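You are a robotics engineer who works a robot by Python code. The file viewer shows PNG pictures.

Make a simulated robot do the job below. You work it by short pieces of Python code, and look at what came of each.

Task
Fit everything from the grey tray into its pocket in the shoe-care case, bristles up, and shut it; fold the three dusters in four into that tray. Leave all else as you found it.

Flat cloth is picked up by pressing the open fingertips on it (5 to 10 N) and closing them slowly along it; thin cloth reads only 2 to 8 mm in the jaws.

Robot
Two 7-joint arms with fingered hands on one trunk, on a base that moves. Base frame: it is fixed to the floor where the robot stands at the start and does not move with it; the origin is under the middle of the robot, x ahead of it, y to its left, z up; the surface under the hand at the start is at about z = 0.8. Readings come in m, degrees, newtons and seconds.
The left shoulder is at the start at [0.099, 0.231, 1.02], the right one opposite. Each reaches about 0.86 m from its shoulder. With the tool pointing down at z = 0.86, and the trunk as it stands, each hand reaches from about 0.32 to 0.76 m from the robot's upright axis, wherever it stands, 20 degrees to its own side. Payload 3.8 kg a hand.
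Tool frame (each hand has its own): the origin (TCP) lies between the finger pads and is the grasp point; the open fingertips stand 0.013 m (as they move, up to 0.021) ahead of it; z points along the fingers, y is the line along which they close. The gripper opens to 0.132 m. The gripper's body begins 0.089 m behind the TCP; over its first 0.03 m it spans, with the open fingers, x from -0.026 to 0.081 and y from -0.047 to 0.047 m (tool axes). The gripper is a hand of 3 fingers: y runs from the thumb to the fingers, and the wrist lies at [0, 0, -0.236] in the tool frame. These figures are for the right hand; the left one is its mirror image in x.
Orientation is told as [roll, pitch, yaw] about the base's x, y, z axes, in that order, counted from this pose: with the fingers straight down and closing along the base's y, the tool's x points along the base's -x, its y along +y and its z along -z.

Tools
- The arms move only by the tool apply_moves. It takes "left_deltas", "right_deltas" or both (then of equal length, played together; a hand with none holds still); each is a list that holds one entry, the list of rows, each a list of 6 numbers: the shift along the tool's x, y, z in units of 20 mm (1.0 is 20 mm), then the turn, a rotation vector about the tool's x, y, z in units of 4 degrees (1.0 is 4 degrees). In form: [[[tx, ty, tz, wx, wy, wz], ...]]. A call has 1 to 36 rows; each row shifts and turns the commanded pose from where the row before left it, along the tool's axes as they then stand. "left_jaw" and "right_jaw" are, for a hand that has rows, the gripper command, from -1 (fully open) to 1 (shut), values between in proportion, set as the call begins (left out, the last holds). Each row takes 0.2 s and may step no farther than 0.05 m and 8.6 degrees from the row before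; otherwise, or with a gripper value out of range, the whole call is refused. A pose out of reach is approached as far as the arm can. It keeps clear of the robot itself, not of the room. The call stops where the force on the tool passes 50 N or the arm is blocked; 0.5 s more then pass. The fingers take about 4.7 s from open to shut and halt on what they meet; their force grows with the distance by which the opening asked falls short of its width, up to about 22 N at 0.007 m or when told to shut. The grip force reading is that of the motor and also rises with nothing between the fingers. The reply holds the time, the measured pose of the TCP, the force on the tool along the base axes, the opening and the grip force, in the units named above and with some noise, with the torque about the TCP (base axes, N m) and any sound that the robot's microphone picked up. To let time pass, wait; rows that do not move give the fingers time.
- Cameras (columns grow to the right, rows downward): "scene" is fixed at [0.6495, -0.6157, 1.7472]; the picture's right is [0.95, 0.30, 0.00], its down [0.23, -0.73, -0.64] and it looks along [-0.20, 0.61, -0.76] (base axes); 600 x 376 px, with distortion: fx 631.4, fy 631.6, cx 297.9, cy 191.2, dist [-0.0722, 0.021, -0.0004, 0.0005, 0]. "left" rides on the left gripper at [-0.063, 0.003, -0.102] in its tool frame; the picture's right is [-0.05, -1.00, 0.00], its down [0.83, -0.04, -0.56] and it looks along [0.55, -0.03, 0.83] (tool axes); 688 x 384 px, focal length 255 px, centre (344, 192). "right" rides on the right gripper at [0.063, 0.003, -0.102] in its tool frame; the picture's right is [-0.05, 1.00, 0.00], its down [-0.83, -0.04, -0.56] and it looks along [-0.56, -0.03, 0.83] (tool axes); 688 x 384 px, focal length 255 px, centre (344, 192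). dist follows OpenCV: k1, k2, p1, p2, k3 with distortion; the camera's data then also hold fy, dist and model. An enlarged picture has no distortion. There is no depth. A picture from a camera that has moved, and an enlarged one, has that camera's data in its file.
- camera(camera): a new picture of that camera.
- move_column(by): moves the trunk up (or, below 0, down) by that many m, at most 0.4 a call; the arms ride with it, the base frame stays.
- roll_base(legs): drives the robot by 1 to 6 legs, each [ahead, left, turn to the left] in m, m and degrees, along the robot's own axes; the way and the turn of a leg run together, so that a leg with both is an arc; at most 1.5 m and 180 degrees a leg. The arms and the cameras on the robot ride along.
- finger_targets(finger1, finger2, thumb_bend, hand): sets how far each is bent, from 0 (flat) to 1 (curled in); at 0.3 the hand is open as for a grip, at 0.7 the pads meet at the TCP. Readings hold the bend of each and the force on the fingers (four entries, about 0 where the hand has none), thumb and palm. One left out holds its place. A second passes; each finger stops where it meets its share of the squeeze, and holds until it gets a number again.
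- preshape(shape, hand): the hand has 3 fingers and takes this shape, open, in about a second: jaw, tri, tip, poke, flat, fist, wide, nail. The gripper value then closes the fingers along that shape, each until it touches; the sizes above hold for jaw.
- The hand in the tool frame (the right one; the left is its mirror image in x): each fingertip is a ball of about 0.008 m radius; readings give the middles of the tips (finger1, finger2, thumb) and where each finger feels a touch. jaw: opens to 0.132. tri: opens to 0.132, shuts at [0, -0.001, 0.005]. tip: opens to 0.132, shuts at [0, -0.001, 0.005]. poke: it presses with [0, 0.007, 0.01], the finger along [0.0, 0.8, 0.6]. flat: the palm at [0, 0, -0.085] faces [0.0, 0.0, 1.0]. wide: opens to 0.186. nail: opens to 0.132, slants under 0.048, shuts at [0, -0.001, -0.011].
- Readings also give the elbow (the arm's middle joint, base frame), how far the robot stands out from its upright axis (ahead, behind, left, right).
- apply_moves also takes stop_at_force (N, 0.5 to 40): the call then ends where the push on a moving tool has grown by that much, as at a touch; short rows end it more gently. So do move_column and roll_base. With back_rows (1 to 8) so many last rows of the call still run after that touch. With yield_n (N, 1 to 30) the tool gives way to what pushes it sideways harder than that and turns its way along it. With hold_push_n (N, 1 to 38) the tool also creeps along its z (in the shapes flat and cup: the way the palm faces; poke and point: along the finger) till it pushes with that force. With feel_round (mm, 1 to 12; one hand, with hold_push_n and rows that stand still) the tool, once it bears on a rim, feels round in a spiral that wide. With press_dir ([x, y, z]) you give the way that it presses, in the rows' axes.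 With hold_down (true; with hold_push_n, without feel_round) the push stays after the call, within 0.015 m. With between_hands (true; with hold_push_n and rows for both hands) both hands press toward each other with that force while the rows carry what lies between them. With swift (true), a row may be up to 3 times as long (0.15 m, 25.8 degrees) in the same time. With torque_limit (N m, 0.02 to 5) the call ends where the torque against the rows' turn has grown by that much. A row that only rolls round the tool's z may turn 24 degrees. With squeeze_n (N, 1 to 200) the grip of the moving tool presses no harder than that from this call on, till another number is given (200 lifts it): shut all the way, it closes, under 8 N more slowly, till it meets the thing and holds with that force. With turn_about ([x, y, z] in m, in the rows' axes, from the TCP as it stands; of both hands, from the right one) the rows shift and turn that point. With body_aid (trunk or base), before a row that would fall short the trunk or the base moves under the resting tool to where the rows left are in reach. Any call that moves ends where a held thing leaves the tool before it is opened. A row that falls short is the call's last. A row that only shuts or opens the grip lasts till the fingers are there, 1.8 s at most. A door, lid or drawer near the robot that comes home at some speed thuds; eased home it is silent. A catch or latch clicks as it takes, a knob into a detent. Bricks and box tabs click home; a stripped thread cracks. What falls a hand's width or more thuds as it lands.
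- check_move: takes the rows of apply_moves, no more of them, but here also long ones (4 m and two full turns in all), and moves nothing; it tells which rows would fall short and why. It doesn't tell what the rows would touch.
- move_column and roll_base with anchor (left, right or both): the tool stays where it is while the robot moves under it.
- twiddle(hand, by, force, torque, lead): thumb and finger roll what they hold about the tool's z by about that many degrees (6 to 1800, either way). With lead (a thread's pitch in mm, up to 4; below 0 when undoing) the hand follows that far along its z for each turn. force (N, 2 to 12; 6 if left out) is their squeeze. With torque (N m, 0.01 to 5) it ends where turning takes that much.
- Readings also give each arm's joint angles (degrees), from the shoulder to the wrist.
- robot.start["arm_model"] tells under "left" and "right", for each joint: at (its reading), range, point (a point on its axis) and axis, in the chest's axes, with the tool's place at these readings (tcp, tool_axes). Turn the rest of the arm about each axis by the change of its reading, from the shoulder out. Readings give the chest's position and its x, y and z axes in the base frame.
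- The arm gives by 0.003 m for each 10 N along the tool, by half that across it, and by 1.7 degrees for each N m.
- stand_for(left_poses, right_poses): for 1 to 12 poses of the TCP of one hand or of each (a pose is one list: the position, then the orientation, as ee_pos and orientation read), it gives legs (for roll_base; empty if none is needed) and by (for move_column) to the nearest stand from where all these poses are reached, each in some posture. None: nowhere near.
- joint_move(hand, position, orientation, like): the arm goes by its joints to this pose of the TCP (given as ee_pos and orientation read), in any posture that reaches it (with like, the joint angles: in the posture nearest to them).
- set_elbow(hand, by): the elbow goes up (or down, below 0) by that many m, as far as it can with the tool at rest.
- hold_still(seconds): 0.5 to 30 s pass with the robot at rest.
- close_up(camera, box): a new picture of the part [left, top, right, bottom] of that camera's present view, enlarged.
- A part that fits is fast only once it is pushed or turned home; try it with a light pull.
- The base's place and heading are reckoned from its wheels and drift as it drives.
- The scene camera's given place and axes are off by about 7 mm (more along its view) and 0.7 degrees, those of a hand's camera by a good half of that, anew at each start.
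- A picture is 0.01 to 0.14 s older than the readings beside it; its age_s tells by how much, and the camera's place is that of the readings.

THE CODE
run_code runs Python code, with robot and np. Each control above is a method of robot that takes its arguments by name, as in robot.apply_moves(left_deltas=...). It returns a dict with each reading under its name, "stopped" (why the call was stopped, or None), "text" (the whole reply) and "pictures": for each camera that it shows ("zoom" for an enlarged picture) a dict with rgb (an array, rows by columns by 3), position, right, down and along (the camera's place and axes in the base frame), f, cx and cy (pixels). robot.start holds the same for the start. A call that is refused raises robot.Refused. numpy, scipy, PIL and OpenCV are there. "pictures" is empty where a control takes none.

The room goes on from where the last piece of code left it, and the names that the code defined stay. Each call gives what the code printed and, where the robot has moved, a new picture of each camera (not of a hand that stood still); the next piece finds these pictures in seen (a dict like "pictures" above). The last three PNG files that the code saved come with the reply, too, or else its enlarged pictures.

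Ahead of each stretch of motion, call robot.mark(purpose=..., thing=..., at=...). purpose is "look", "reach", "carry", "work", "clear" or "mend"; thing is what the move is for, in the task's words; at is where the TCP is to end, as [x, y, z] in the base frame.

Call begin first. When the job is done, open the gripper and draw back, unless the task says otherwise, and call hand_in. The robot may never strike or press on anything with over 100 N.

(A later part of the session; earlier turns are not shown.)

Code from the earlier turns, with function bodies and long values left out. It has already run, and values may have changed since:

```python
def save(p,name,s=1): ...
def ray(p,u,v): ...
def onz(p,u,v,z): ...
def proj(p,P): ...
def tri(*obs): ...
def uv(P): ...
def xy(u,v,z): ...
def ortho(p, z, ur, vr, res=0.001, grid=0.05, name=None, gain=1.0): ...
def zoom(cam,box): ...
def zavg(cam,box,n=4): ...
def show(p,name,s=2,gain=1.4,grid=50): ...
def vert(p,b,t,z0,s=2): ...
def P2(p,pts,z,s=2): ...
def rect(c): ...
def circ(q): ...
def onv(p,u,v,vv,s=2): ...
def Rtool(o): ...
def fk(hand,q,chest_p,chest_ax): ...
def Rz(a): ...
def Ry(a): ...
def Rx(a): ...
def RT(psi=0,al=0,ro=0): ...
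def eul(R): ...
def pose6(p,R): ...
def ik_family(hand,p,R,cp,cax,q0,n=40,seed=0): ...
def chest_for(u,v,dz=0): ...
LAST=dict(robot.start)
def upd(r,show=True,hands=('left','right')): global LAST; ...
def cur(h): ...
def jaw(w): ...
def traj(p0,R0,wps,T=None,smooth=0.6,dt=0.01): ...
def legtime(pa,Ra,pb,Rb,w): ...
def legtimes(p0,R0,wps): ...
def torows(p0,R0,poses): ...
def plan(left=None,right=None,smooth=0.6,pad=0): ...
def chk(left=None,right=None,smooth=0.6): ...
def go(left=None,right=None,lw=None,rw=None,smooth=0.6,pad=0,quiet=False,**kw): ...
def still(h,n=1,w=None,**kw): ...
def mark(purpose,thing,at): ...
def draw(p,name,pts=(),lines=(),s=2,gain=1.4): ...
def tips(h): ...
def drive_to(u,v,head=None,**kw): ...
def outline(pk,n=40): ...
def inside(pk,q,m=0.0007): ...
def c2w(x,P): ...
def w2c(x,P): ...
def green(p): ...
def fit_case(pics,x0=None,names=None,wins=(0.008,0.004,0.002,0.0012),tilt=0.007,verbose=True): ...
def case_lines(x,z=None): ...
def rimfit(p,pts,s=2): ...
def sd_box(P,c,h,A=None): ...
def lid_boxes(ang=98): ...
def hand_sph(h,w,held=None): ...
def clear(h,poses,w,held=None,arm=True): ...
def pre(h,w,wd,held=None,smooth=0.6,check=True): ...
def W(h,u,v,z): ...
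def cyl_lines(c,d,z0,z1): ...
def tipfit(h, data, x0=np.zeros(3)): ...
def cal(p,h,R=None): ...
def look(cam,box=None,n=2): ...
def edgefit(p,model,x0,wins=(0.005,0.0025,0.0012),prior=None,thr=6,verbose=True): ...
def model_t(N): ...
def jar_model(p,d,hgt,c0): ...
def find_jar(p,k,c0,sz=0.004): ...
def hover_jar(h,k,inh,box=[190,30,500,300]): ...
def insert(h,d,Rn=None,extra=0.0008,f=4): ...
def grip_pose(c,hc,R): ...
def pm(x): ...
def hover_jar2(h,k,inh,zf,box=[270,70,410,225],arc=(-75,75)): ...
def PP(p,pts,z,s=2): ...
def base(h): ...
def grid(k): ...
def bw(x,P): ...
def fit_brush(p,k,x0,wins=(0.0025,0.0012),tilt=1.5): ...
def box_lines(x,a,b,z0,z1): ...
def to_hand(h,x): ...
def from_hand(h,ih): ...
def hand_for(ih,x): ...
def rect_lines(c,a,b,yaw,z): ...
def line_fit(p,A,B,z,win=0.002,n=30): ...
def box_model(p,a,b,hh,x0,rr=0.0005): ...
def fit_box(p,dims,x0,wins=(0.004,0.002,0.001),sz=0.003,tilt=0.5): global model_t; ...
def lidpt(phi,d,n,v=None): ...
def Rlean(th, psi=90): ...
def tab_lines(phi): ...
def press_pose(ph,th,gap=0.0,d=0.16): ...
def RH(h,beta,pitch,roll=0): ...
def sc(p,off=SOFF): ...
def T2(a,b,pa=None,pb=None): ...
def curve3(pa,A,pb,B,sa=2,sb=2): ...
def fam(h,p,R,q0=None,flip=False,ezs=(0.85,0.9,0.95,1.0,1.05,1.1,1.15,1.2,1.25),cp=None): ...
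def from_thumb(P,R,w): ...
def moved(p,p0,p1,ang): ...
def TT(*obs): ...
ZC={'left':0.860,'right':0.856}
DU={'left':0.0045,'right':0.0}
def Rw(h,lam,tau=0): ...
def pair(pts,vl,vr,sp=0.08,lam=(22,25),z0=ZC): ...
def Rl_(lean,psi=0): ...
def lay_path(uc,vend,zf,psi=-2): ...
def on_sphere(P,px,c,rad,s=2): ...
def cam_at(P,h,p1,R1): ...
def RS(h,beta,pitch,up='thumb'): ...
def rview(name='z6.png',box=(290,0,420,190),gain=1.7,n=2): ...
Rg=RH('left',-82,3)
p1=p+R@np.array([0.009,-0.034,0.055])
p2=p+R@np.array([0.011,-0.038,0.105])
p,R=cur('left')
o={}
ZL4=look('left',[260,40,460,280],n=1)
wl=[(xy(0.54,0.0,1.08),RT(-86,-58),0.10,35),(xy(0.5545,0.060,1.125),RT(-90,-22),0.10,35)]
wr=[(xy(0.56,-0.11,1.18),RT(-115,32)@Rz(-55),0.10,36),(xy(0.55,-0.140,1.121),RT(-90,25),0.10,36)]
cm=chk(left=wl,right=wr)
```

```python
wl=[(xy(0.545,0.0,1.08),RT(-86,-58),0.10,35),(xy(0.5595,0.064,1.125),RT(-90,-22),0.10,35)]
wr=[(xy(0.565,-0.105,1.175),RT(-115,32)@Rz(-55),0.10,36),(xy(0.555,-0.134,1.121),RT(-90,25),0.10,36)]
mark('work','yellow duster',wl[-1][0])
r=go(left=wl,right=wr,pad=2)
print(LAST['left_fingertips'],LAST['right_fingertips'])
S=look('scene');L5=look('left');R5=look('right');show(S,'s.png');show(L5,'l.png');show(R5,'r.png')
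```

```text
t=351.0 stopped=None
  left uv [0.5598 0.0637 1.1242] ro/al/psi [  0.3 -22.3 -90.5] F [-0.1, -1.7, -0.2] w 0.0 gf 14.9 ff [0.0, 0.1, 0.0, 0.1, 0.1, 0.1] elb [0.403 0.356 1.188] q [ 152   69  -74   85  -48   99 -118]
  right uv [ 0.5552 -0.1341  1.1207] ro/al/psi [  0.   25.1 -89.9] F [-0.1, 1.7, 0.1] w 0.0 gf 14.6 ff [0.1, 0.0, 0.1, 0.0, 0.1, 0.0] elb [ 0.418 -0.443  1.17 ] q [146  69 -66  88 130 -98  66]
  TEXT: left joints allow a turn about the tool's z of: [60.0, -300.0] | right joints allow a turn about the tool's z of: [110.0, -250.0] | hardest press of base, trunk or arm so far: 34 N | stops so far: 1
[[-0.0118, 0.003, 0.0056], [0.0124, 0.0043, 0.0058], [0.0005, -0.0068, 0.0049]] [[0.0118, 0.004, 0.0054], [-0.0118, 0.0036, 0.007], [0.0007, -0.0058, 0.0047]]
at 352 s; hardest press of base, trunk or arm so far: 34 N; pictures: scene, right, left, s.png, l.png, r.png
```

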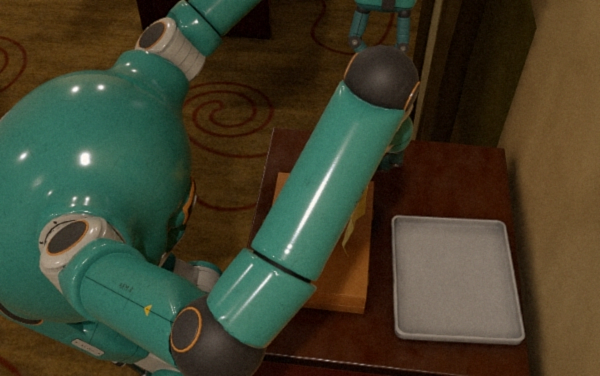

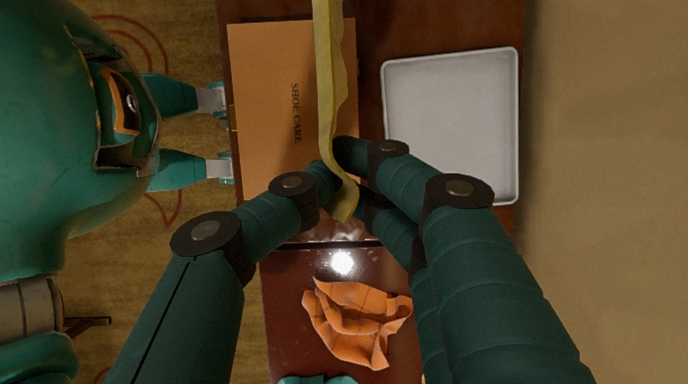

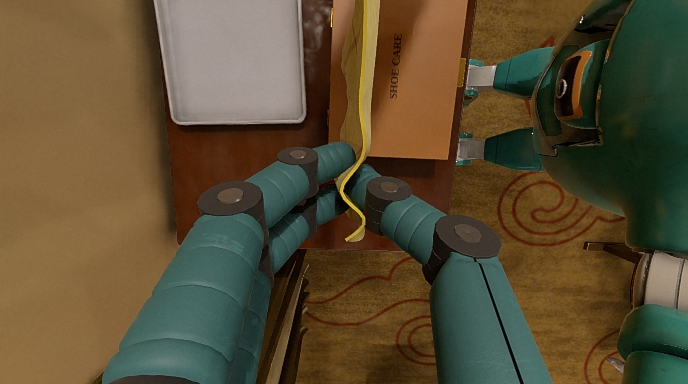

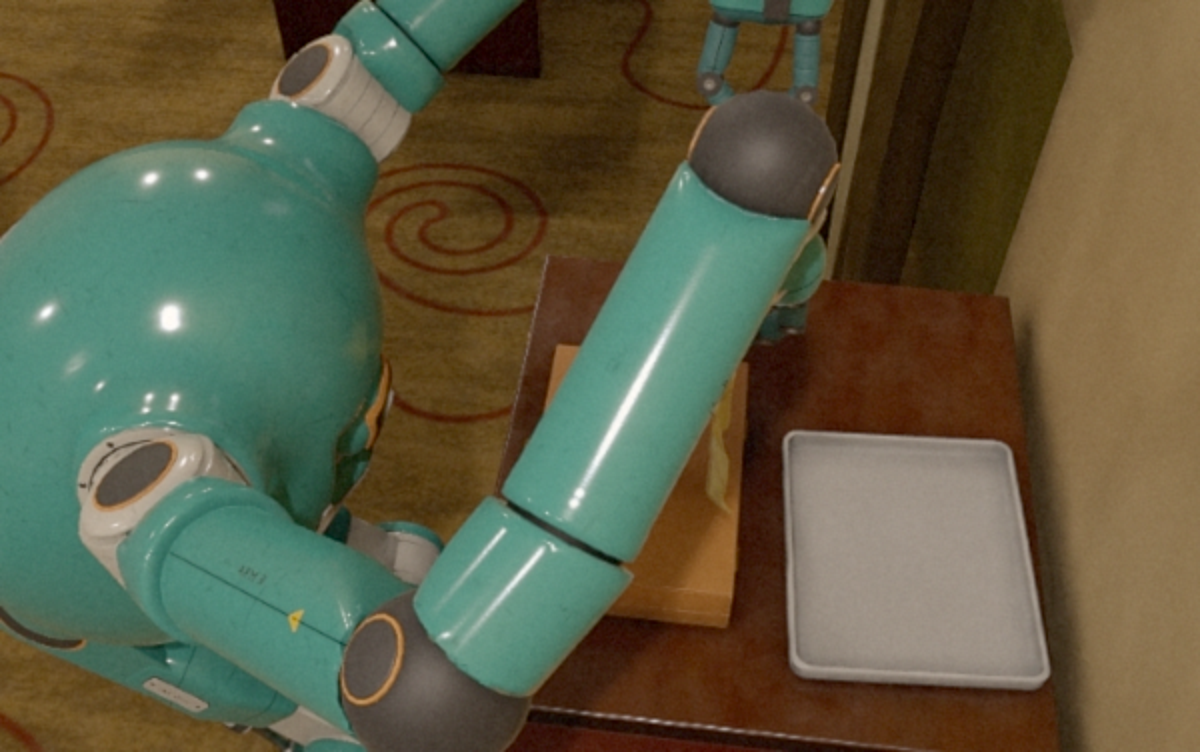

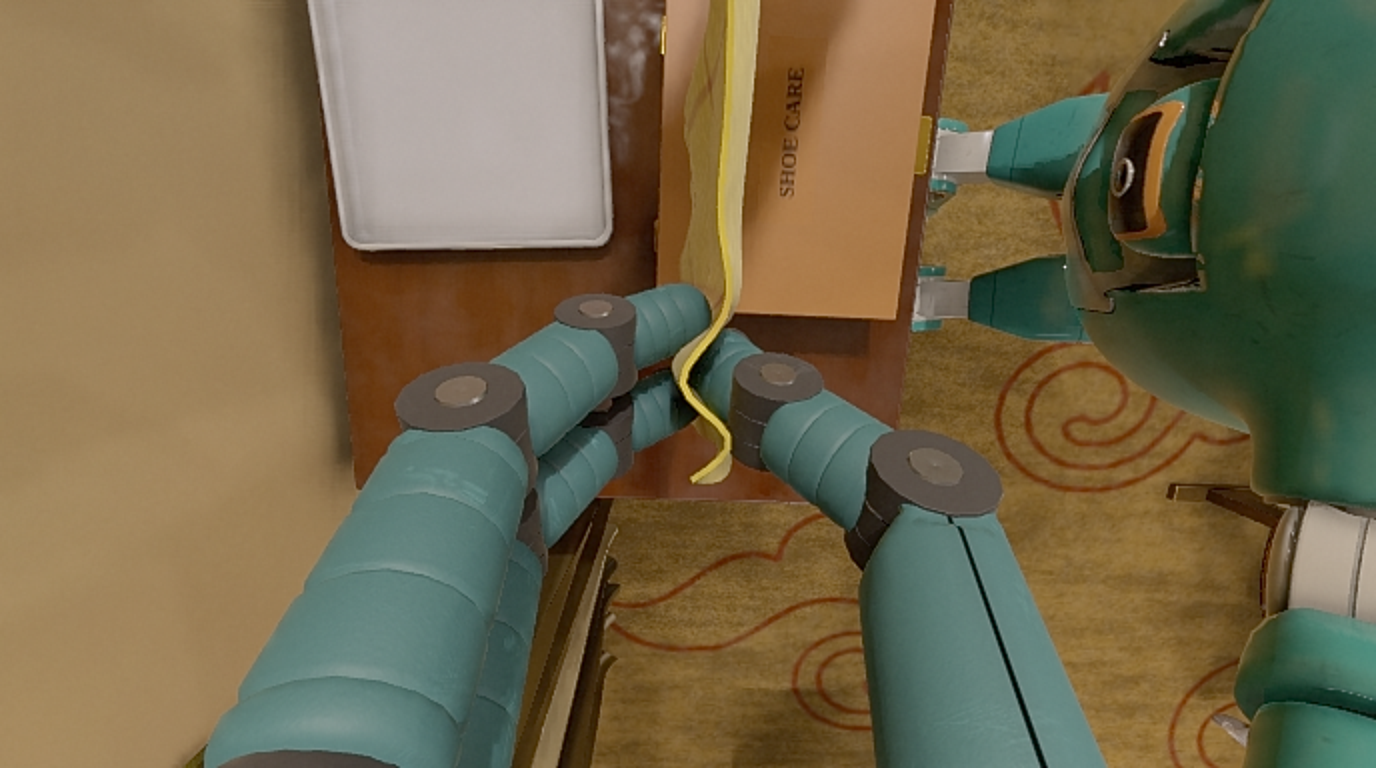

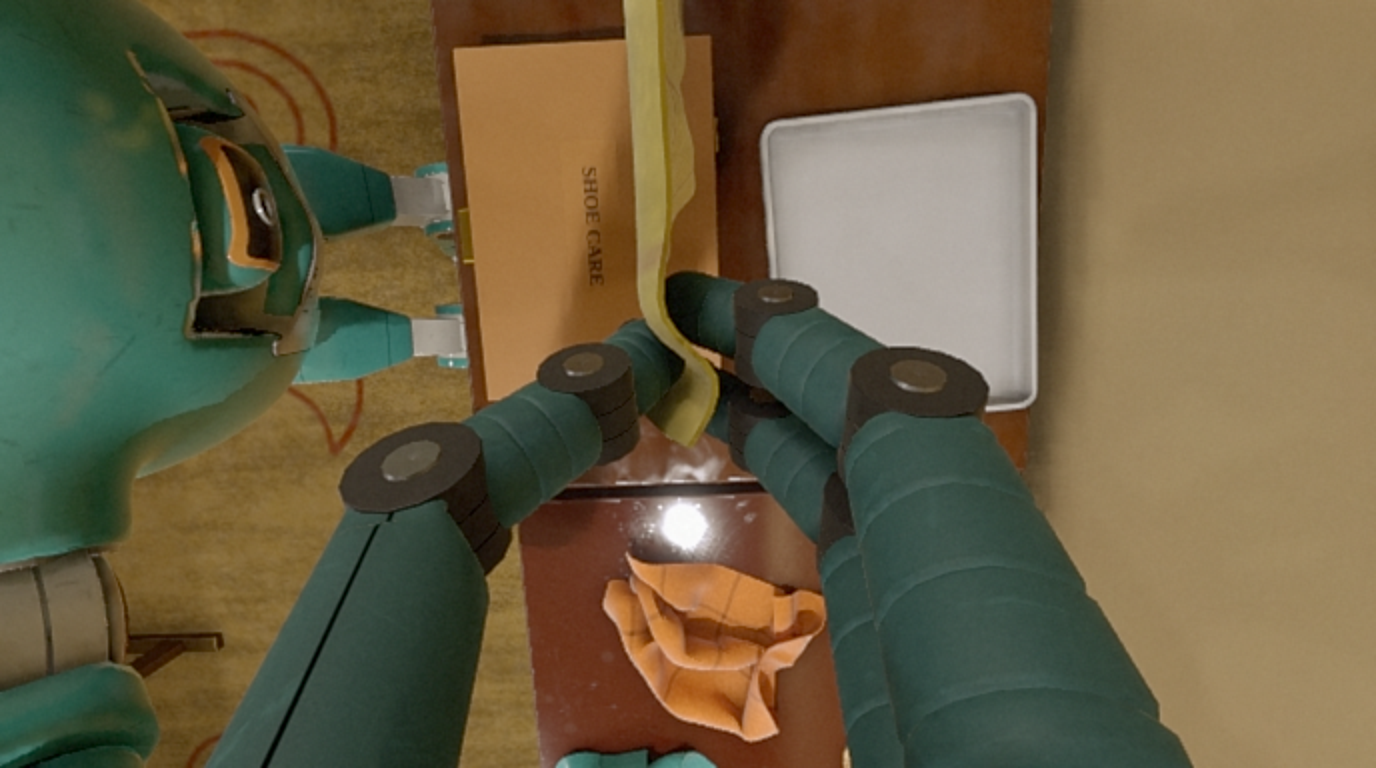

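```python
RO6=R5;ZO6=look('right',[290,262,430,384],n=3)
wl,wr=pair([(0.568,0.25,0,0.06),(0.567,0.231,0,0.04),(0.553,0.217,0,0.05),(0.528,0.196),(0.498,0.167),(0.458,0.127),(0.428,0.099)],0.062,-0.133,sp=0.07)
cm=chk(left=wl,right=wr)
if 'every row' in cm['text']:
    mark('work','yellow duster',wl[-1][0])
    r=go(left=wl,right=wr)
    S=look('scene');L5=look('left');R5=look('right');show(S,'s.png');show(L5,'l.png');show(R5,'r.png')
```

```text
22 rows: every row is in reach
left fingertips at the last pose, as now bent (base frame): [[0.419, 0.127, 0.958], [0.416, 0.149, 0.949], [0.407, 0.136, 0.955]]
right fingertips at the last pose, as now bent (base frame): [[0.447, -0.04, 0.954], [0.45, -0.061, 0.943], [0.44, -0.052, 0.95]]
t=357.8 stopped=None
  left uv [0.4323 0.0624 0.9597] ro/al/psi [ -0.2 -22.  -89.7] F [-0.2, -0.5, -0.2] w 0.0 gf 14.9 ff [0.1, 0.0, 0.0, 0.0, 0.1, 0.0] elb [0.354 0.437 1.139] q [ 141   87  -74  134  -53   73 -101]
  right uv [ 0.4276 -0.1331  0.9549] ro/al/psi [  0.   25.2 -90.2] F [0.4, 0.6, 0.2] w 0.0 gf 15.2 ff [0.1, 0.1, 0.0, 0.1, 0.0, 0.0] elb [ 0.366 -0.523  1.123] q [134  87 -66 136 125 -71  83]
  TEXT: left joints allow a turn about the tool's z of: [70.0, -280.0] | right joints allow a turn about the tool's z of: [90.0, -270.0] | hardest press of base, trunk or arm so far: 34 N | stops so far: 1
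at 358 s; hardest press of base, trunk or arm so far: 34 N; pictures: scene, right, left, s.png, l.png, r.png
```

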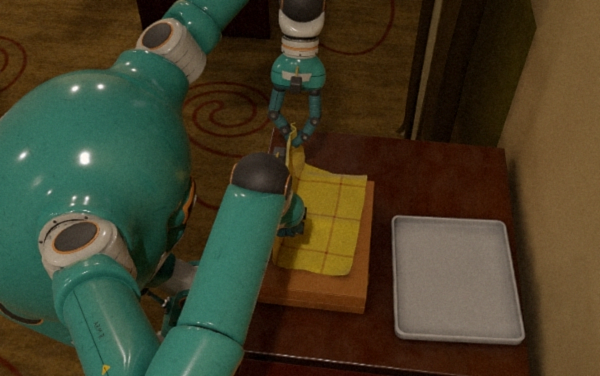

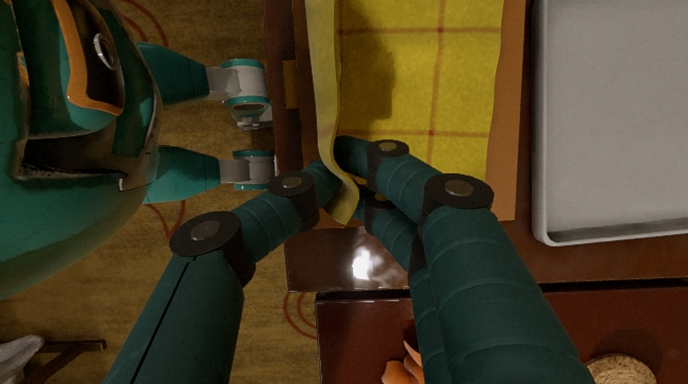

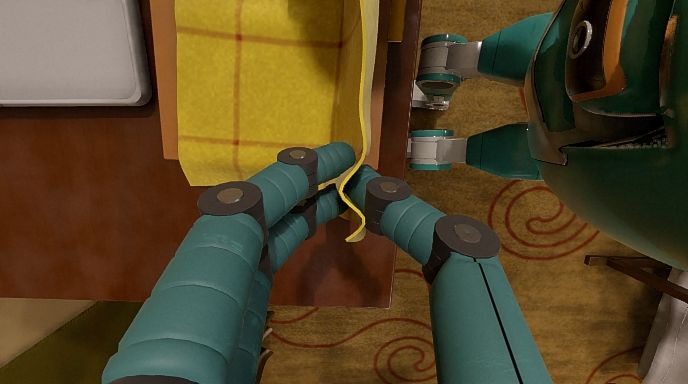

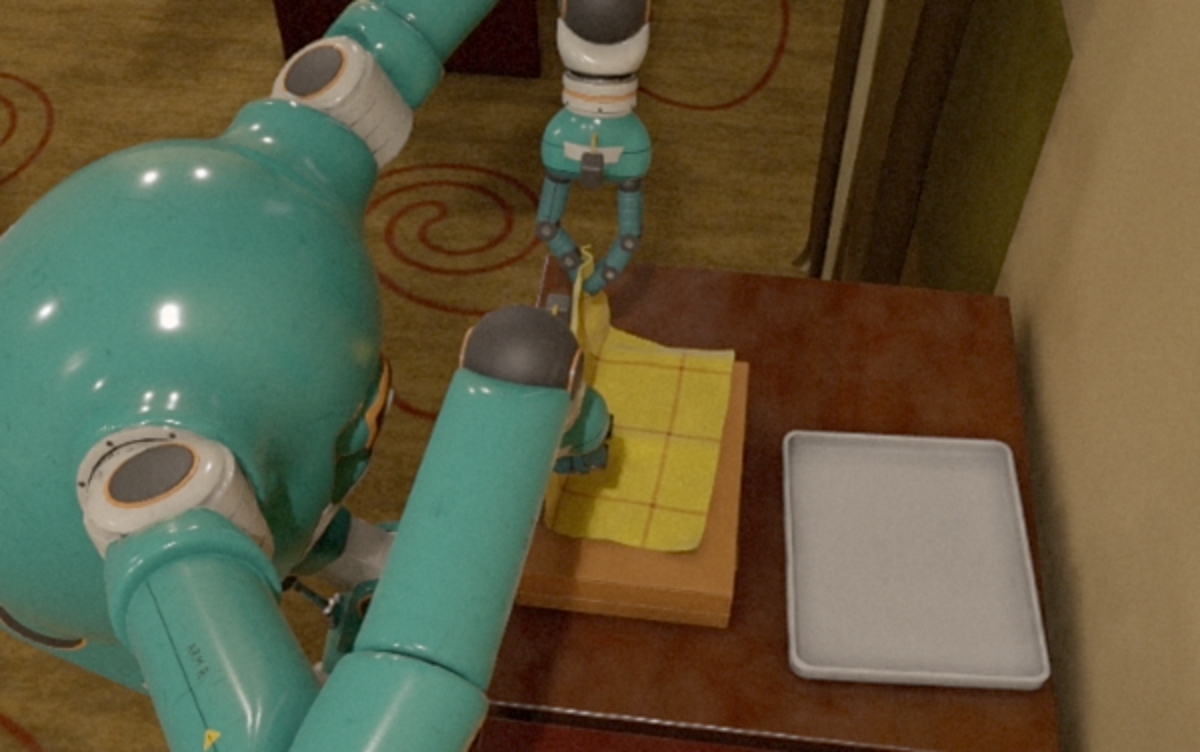

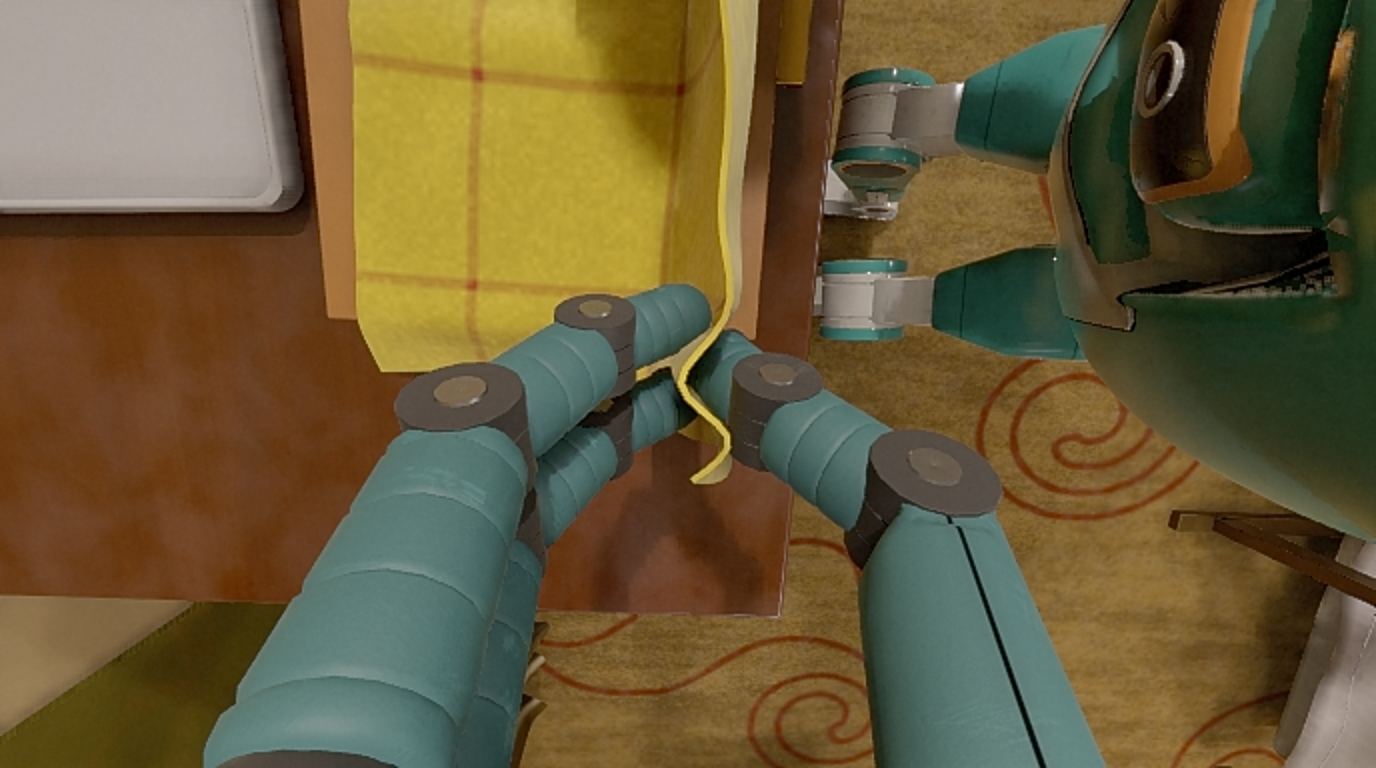

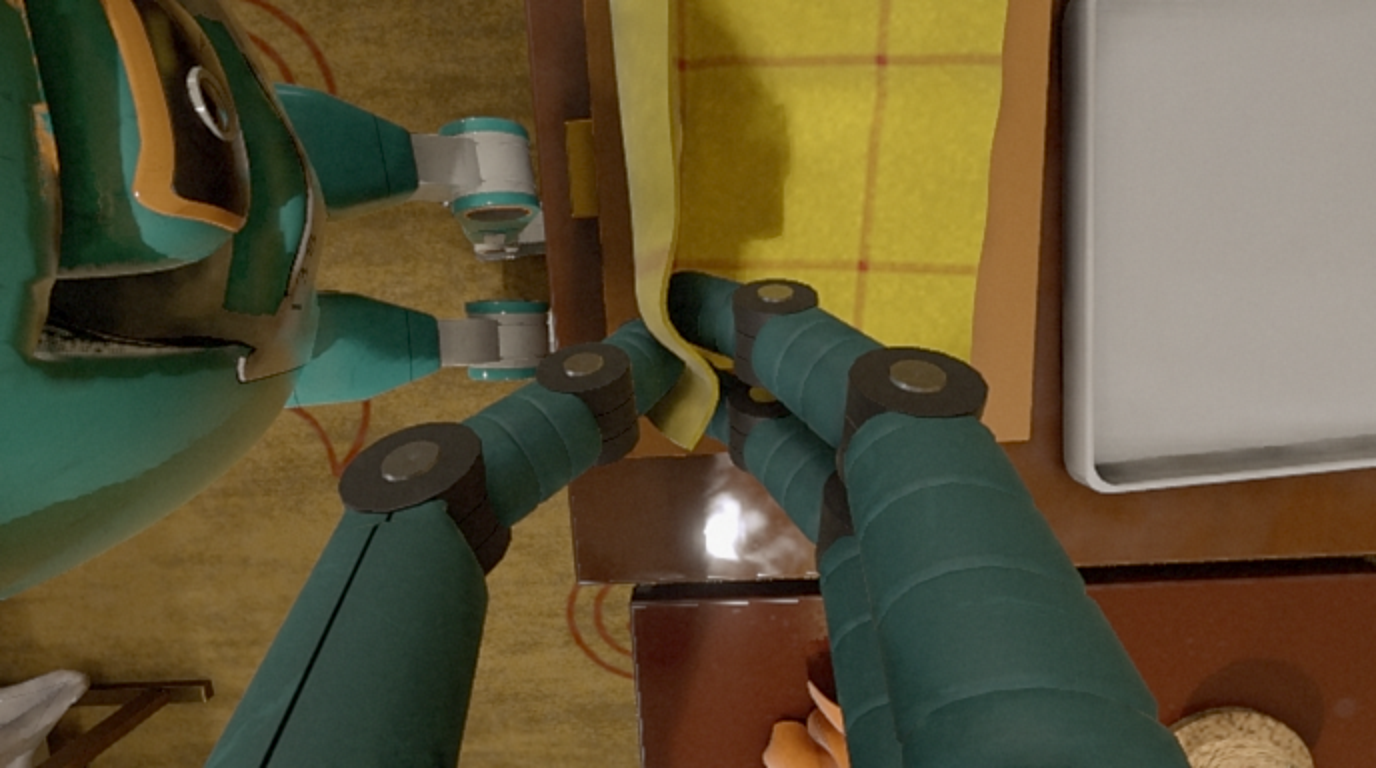

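```python
print(P2(R5,[(1002,58),(977,268),(881,61),(863,267)],0.858))
print(P2(L5,[(353,60),(357,275),(477,75),(471,285),(328,318)],0.862))
print(uv(cur('left')[0]),uv(cur('right')[0]))
show(L5,'a.png');show(R5,'b.png');show(S,'c.png')
```

```text
[[ 0.5521 -0.0344  0.858 ]
 [ 0.5454 -0.1115  0.858 ]
 [ 0.507  -0.0327  0.858 ]
 [ 0.5003 -0.1088  0.858 ]]
[[ 0.5602 -0.0339  0.862 ]
 [ 0.5648  0.0448  0.862 ]
 [ 0.5146 -0.0316  0.862 ]
 [ 0.5194  0.0464  0.862 ]
 [ 0.5779  0.0628  0.862 ]]
[0.4323 0.0624 0.9597] [ 0.4276 -0.1331  0.9549]
at 358 s; hardest press of base, trunk or arm so far: 34 N; pictures: a.png, b.png, c.png
```

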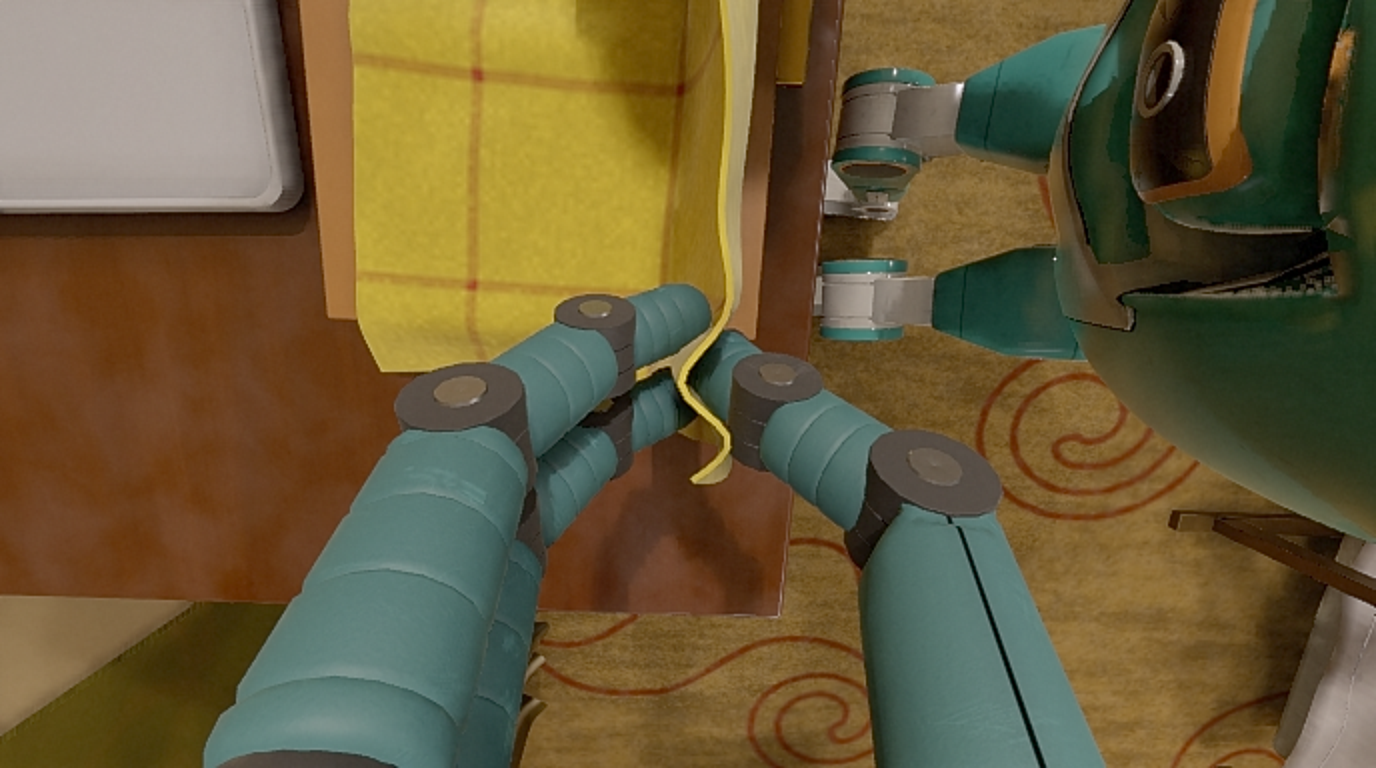

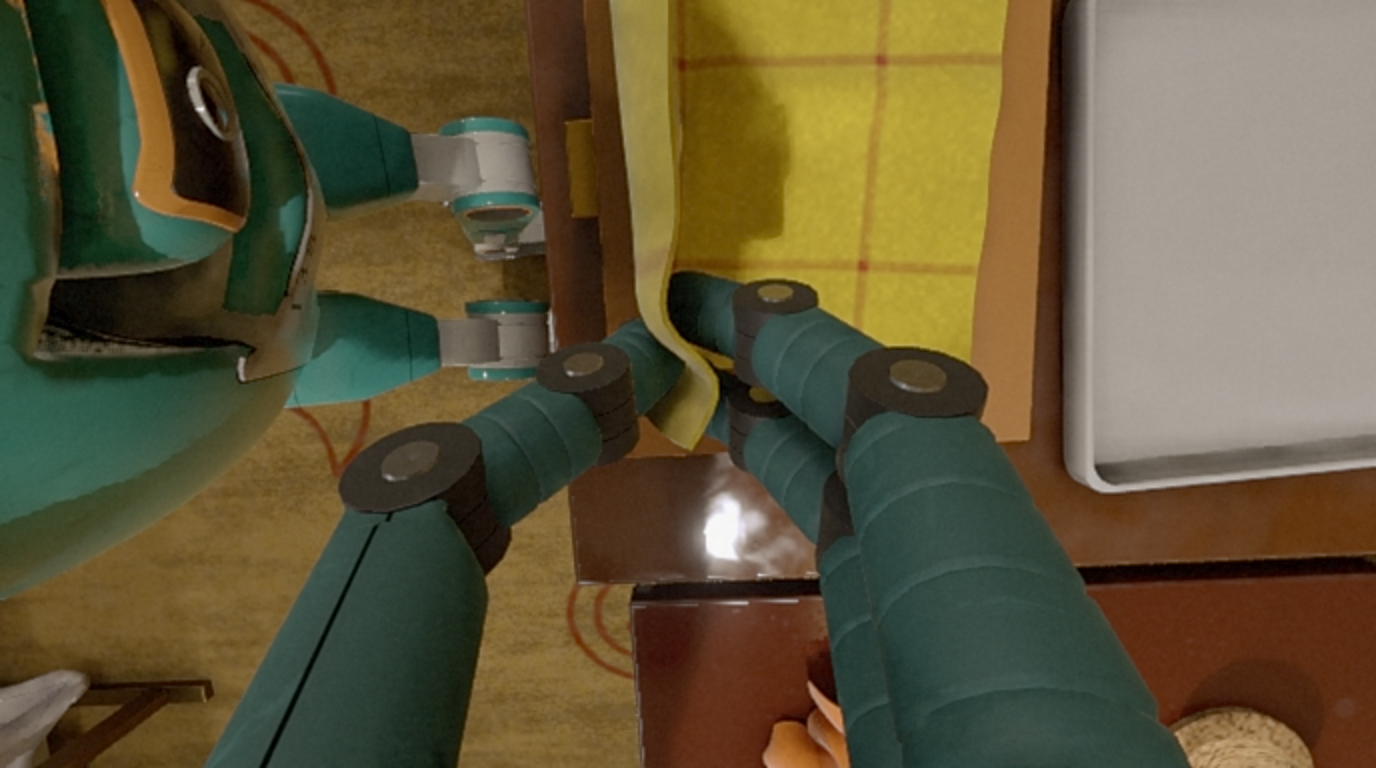

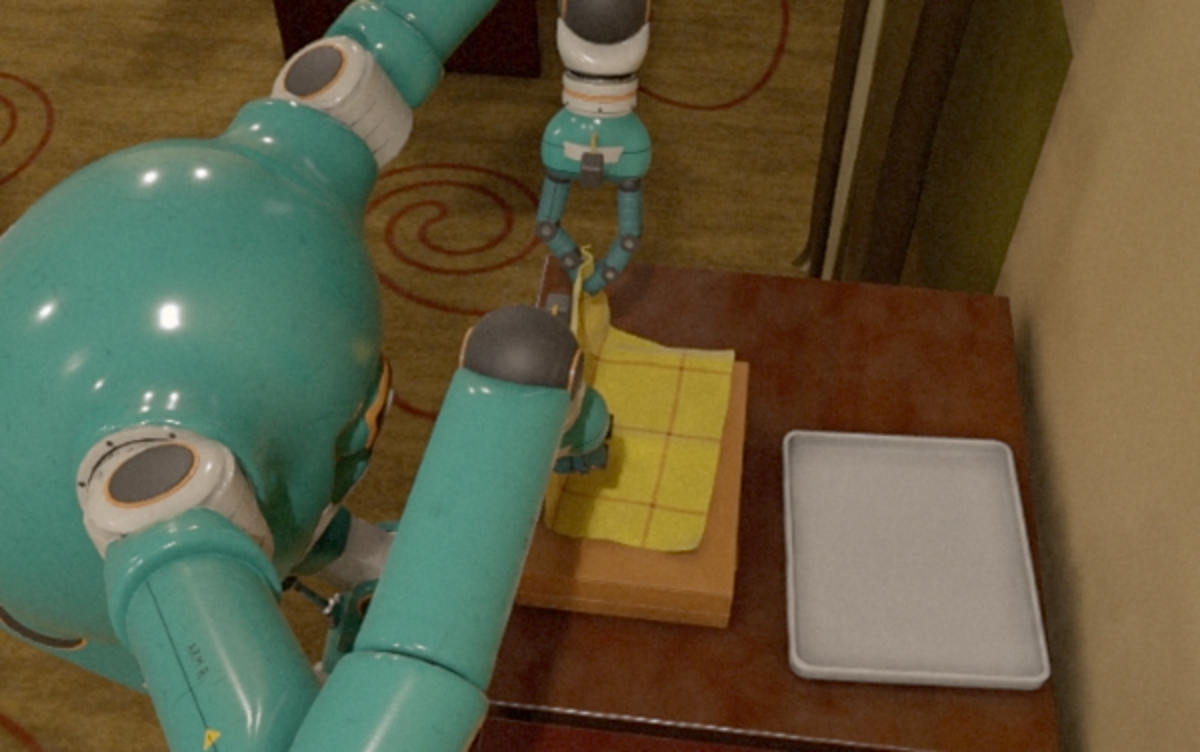

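```python
print(DU)
def pair2(pts,vl,vr,dl,dr,sp=0.05,lam=(22,25)):
    "pts for far edge 0.540; dl,dr: extra u per hand, scaled along the way"
    n=len(pts);wl=[];wr=[]
    for i,p in enumerate(pts):
        k=0.55+0.45*(i)/(n-1)
        wl.append((xy(p[0]+DU['left']+k*dl,vl,ZC['left']+p[1]),Rw('left',lam[0],p[2]),sp,25))
        wr.append((xy(p[0]+DU['right']+k*dr,vr,ZC['right']+p[1]),Rw('right',lam[1],p[2]),sp,25))
    return wl,wr
wl,wr=pair2([(0.445,0.094,8),(0.475,0.075,20),(0.498,0.052,30),(0.511,0.033,35)],0.062,-0.132,0.020,0.004)
cm=chk(left=wl,right=wr);print(cm['text'][:300])
if 'every row' in cm['text']:
    mark('work','yellow duster',wr[-1][0])
    r=go(left=wl,right=wr)
    S=look('scene');L6=look('left');R6=look('right')
    show(L6,'a.png');show(R6,'b.png');show(look('scene',[230,130,430,330]),'c.png',s=1.5)
```

```text
{'left': 0.0045, 'right': 0.0}
16 rows: every row is in reach
left fingertips at the last pose, as now bent (base frame): [[0.52, 0.145, 0.89], [0.512, 0.166, 0.882], [0.508, 0.154, 0.893]]
right fingertips at the last pose, as now bent (base frame): [[0.532, -0.023, 0.885], [0.529, -0.046, 0.877], [0.524, -0.036, 0.888]]
every row is in reach
left fingertips at the last pose, as now bent (base frame): [[0.52, 0.145, 0.89], [0.512, 0.166, 0.882], [0.508, 0.154, 0.893]]
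right fingertips at the last pose, as now bent (base frame): [[0.532, -0.023, 0.885], [0.529, -0.046, 0.877], [0.524, -0.036, 0.888]]
t=364.1 stopped=None
  left uv [0.5352 0.0614 0.8928] ro/al/psi [-36.8 -18.  -77.2] F [0.5, -0.9, -0.4] w 0.0 gf 14.6 ff [0.1, 0.1, 0.1, 0.0, 0.0, 0.0] elb [0.451 0.364 1.077] q [ 125   66  -84   90  -38   91 -122]
  right uv [ 0.5146 -0.1327  0.8884] ro/al/psi [ -37.4   20.  -104.5] F [-0.3, 0.1, 0.0] w 0.0 gf 14.9 ff [0.0, 0.0, 0.0, 0.0, 0.0, 0.1] elb [ 0.449 -0.463  1.059] q [120  68 -76  97 140 -87  63]
  TEXT: left joints allow a turn about the tool's z of: [60.0, -320.0] | right joints allow a turn about the tool's z of: [130.0, -250.0] | hardest press of base, trunk or arm so far: 34 N | stops so far: 1
at 364 s; hardest press of base, trunk or arm so far: 34 N; pictures: scene, right, left, a.png, b.png, c.png
```

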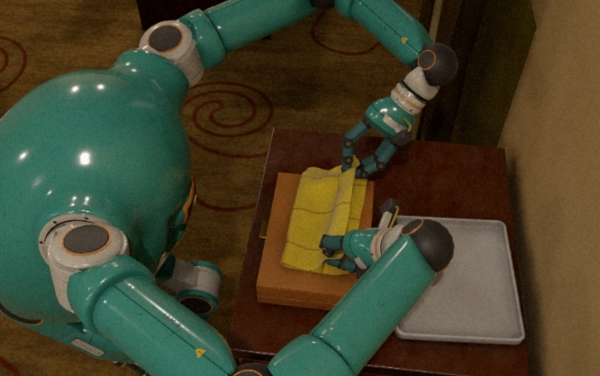

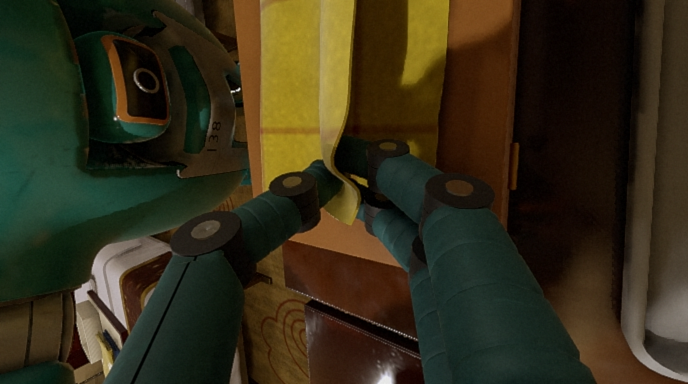

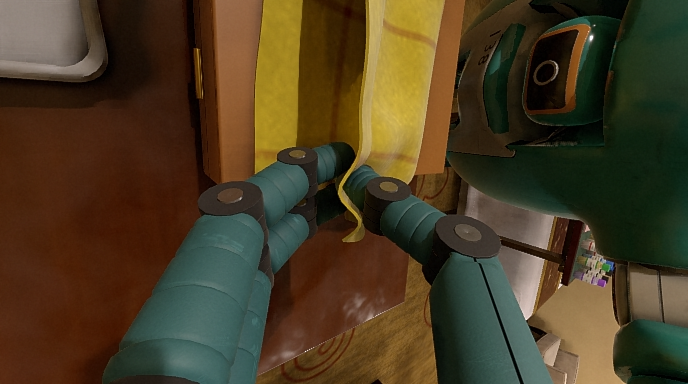

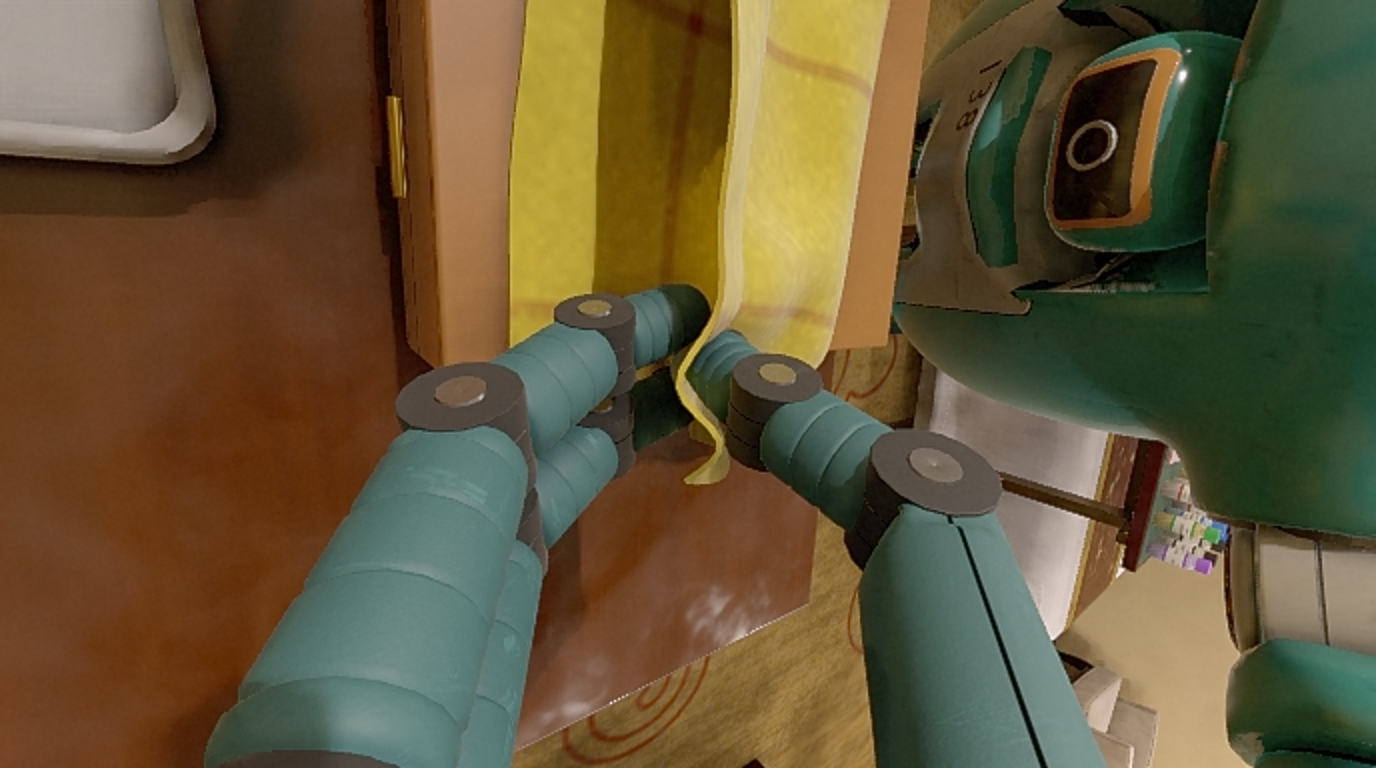

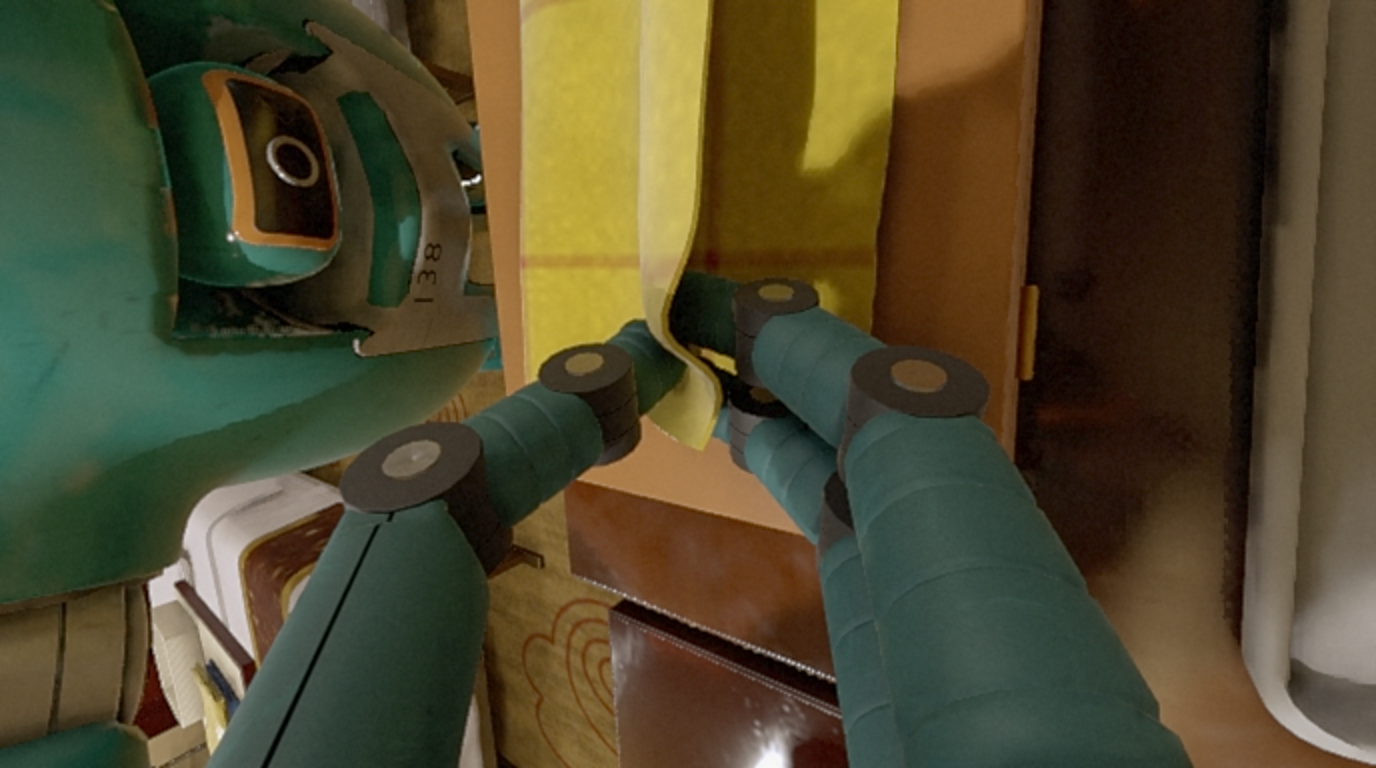

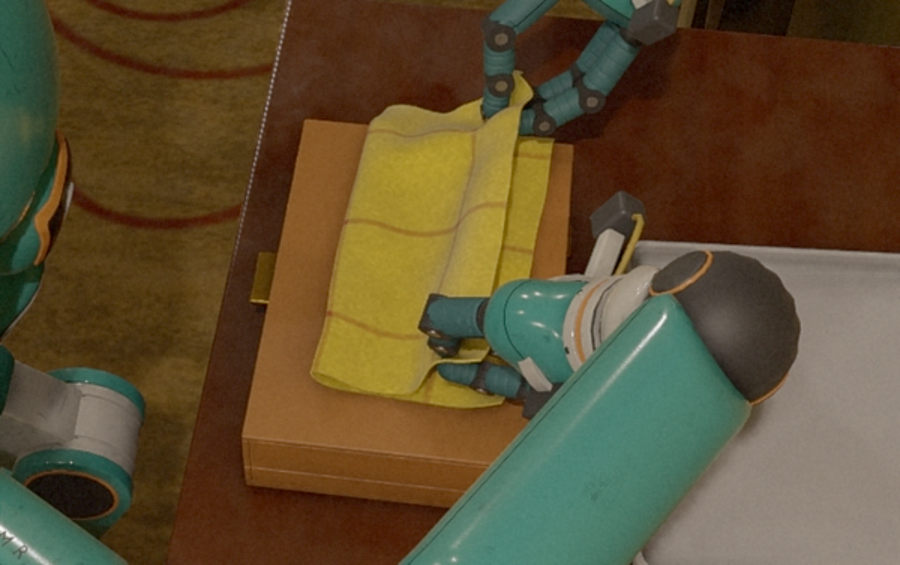

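```python
pl,Rl=cur('left');pr,Rr=cur('right')
ul=uv(pl);ur=uv(pr)
wl=[(xy(ul[0]+0.035,ul[1]+0.005,ul[2]+0.006),Rl,0.05),(xy(ul[0]+0.045,ul[1]+0.03,ul[2]+0.04),Rl,0.08)]
wr=[(xy(ur[0]+0.035,ur[1]-0.005,ur[2]+0.006),Rr,0.05),(xy(ur[0]+0.045,ur[1]-0.03,ur[2]+0.04),Rr,0.08)]
cm=chk(left=wl,right=wr)
if 'every row' in cm['text']:
    mark('clear','yellow duster',wr[-1][0])
    still(('left','right'),1,w=0.016)
    r=go(left=wl,right=wr)
    S=look('scene');L7=look('left');R7=look('right')
    show(L7,'a.png');show(R7,'b.png');ZS=look('scene',[230,130,430,330]);show(ZS,'c.png',s=1.5)
```

```text
10 rows: every row is in reach
left fingertips at the last pose, as now bent (base frame): [[0.559, 0.182, 0.93], [0.551, 0.204, 0.922], [0.547, 0.192, 0.933]]
right fingertips at the last pose, as now bent (base frame): [[0.582, -0.045, 0.925], [0.579, -0.067, 0.917], [0.573, -0.058, 0.927]]
t=365.1 stopped=None
  left uv [0.5352 0.0616 0.893 ] ro/al/psi [-36.7 -18.  -77.2] F [0.4, -0.3, -0.5] w 0.0161 gf 0.0 ff [0.0, 0.0, 0.0, 0.0, 0.0, 0.0] elb [0.451 0.364 1.077] q [ 125   66  -84   90  -38   91 -122]
  right uv [ 0.5146 -0.1326  0.8883] ro/al/psi [ -37.8   19.8 -104.7] F [-0.1, -0.5, 0.3] w 0.0168 gf 0.0 ff [0.0, 0.0, 0.0, 0.0, 0.0, 0.1] elb [ 0.449 -0.461  1.058] q [120  68 -76  97 141 -87  63]
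  TEXT: left joints allow a turn about the tool's z of: [60.0, -320.0] | right joints allow a turn about the tool's z of: [130.0, -250.0] | hardest press of base, trunk or arm so far: 34 N | stops so far: 1
t=367.4 stopped=None
  left uv [0.5806 0.0913 0.9328] ro/al/psi [-37.3 -18.  -76.9] F [0.4, -0.4, -0.8] w 0.0161 gf 0.0 ff [0.0, 0.0, 0.0, 0.0, 0.1, 0.1] elb [0.459 0.346 1.088] q [ 128   63  -84   74  -37  102 -128]
  right uv [ 0.5604 -0.1624  0.9283] ro/al/psi [ -37.3   20.  -104.6] F [-0.2, -0.3, 0.2] w 0.0175 gf 0.1 ff [0.0, 0.0, 0.1, 0.1, 0.0, 0.0] elb [ 0.454 -0.451  1.073] q [123  66 -76  83 142 -98  58]
  TEXT: left joints allow a turn about the tool's z of: [50.0, -330.0] | right joints allow a turn about the tool's z of: [130.0, -240.0] | hardest press of base, trunk or arm so far: 34 N | stops so far: 1
at 367 s; hardest press of base, trunk or arm so far: 34 N; pictures: scene, right, left, a.png, b.png, c.png
```

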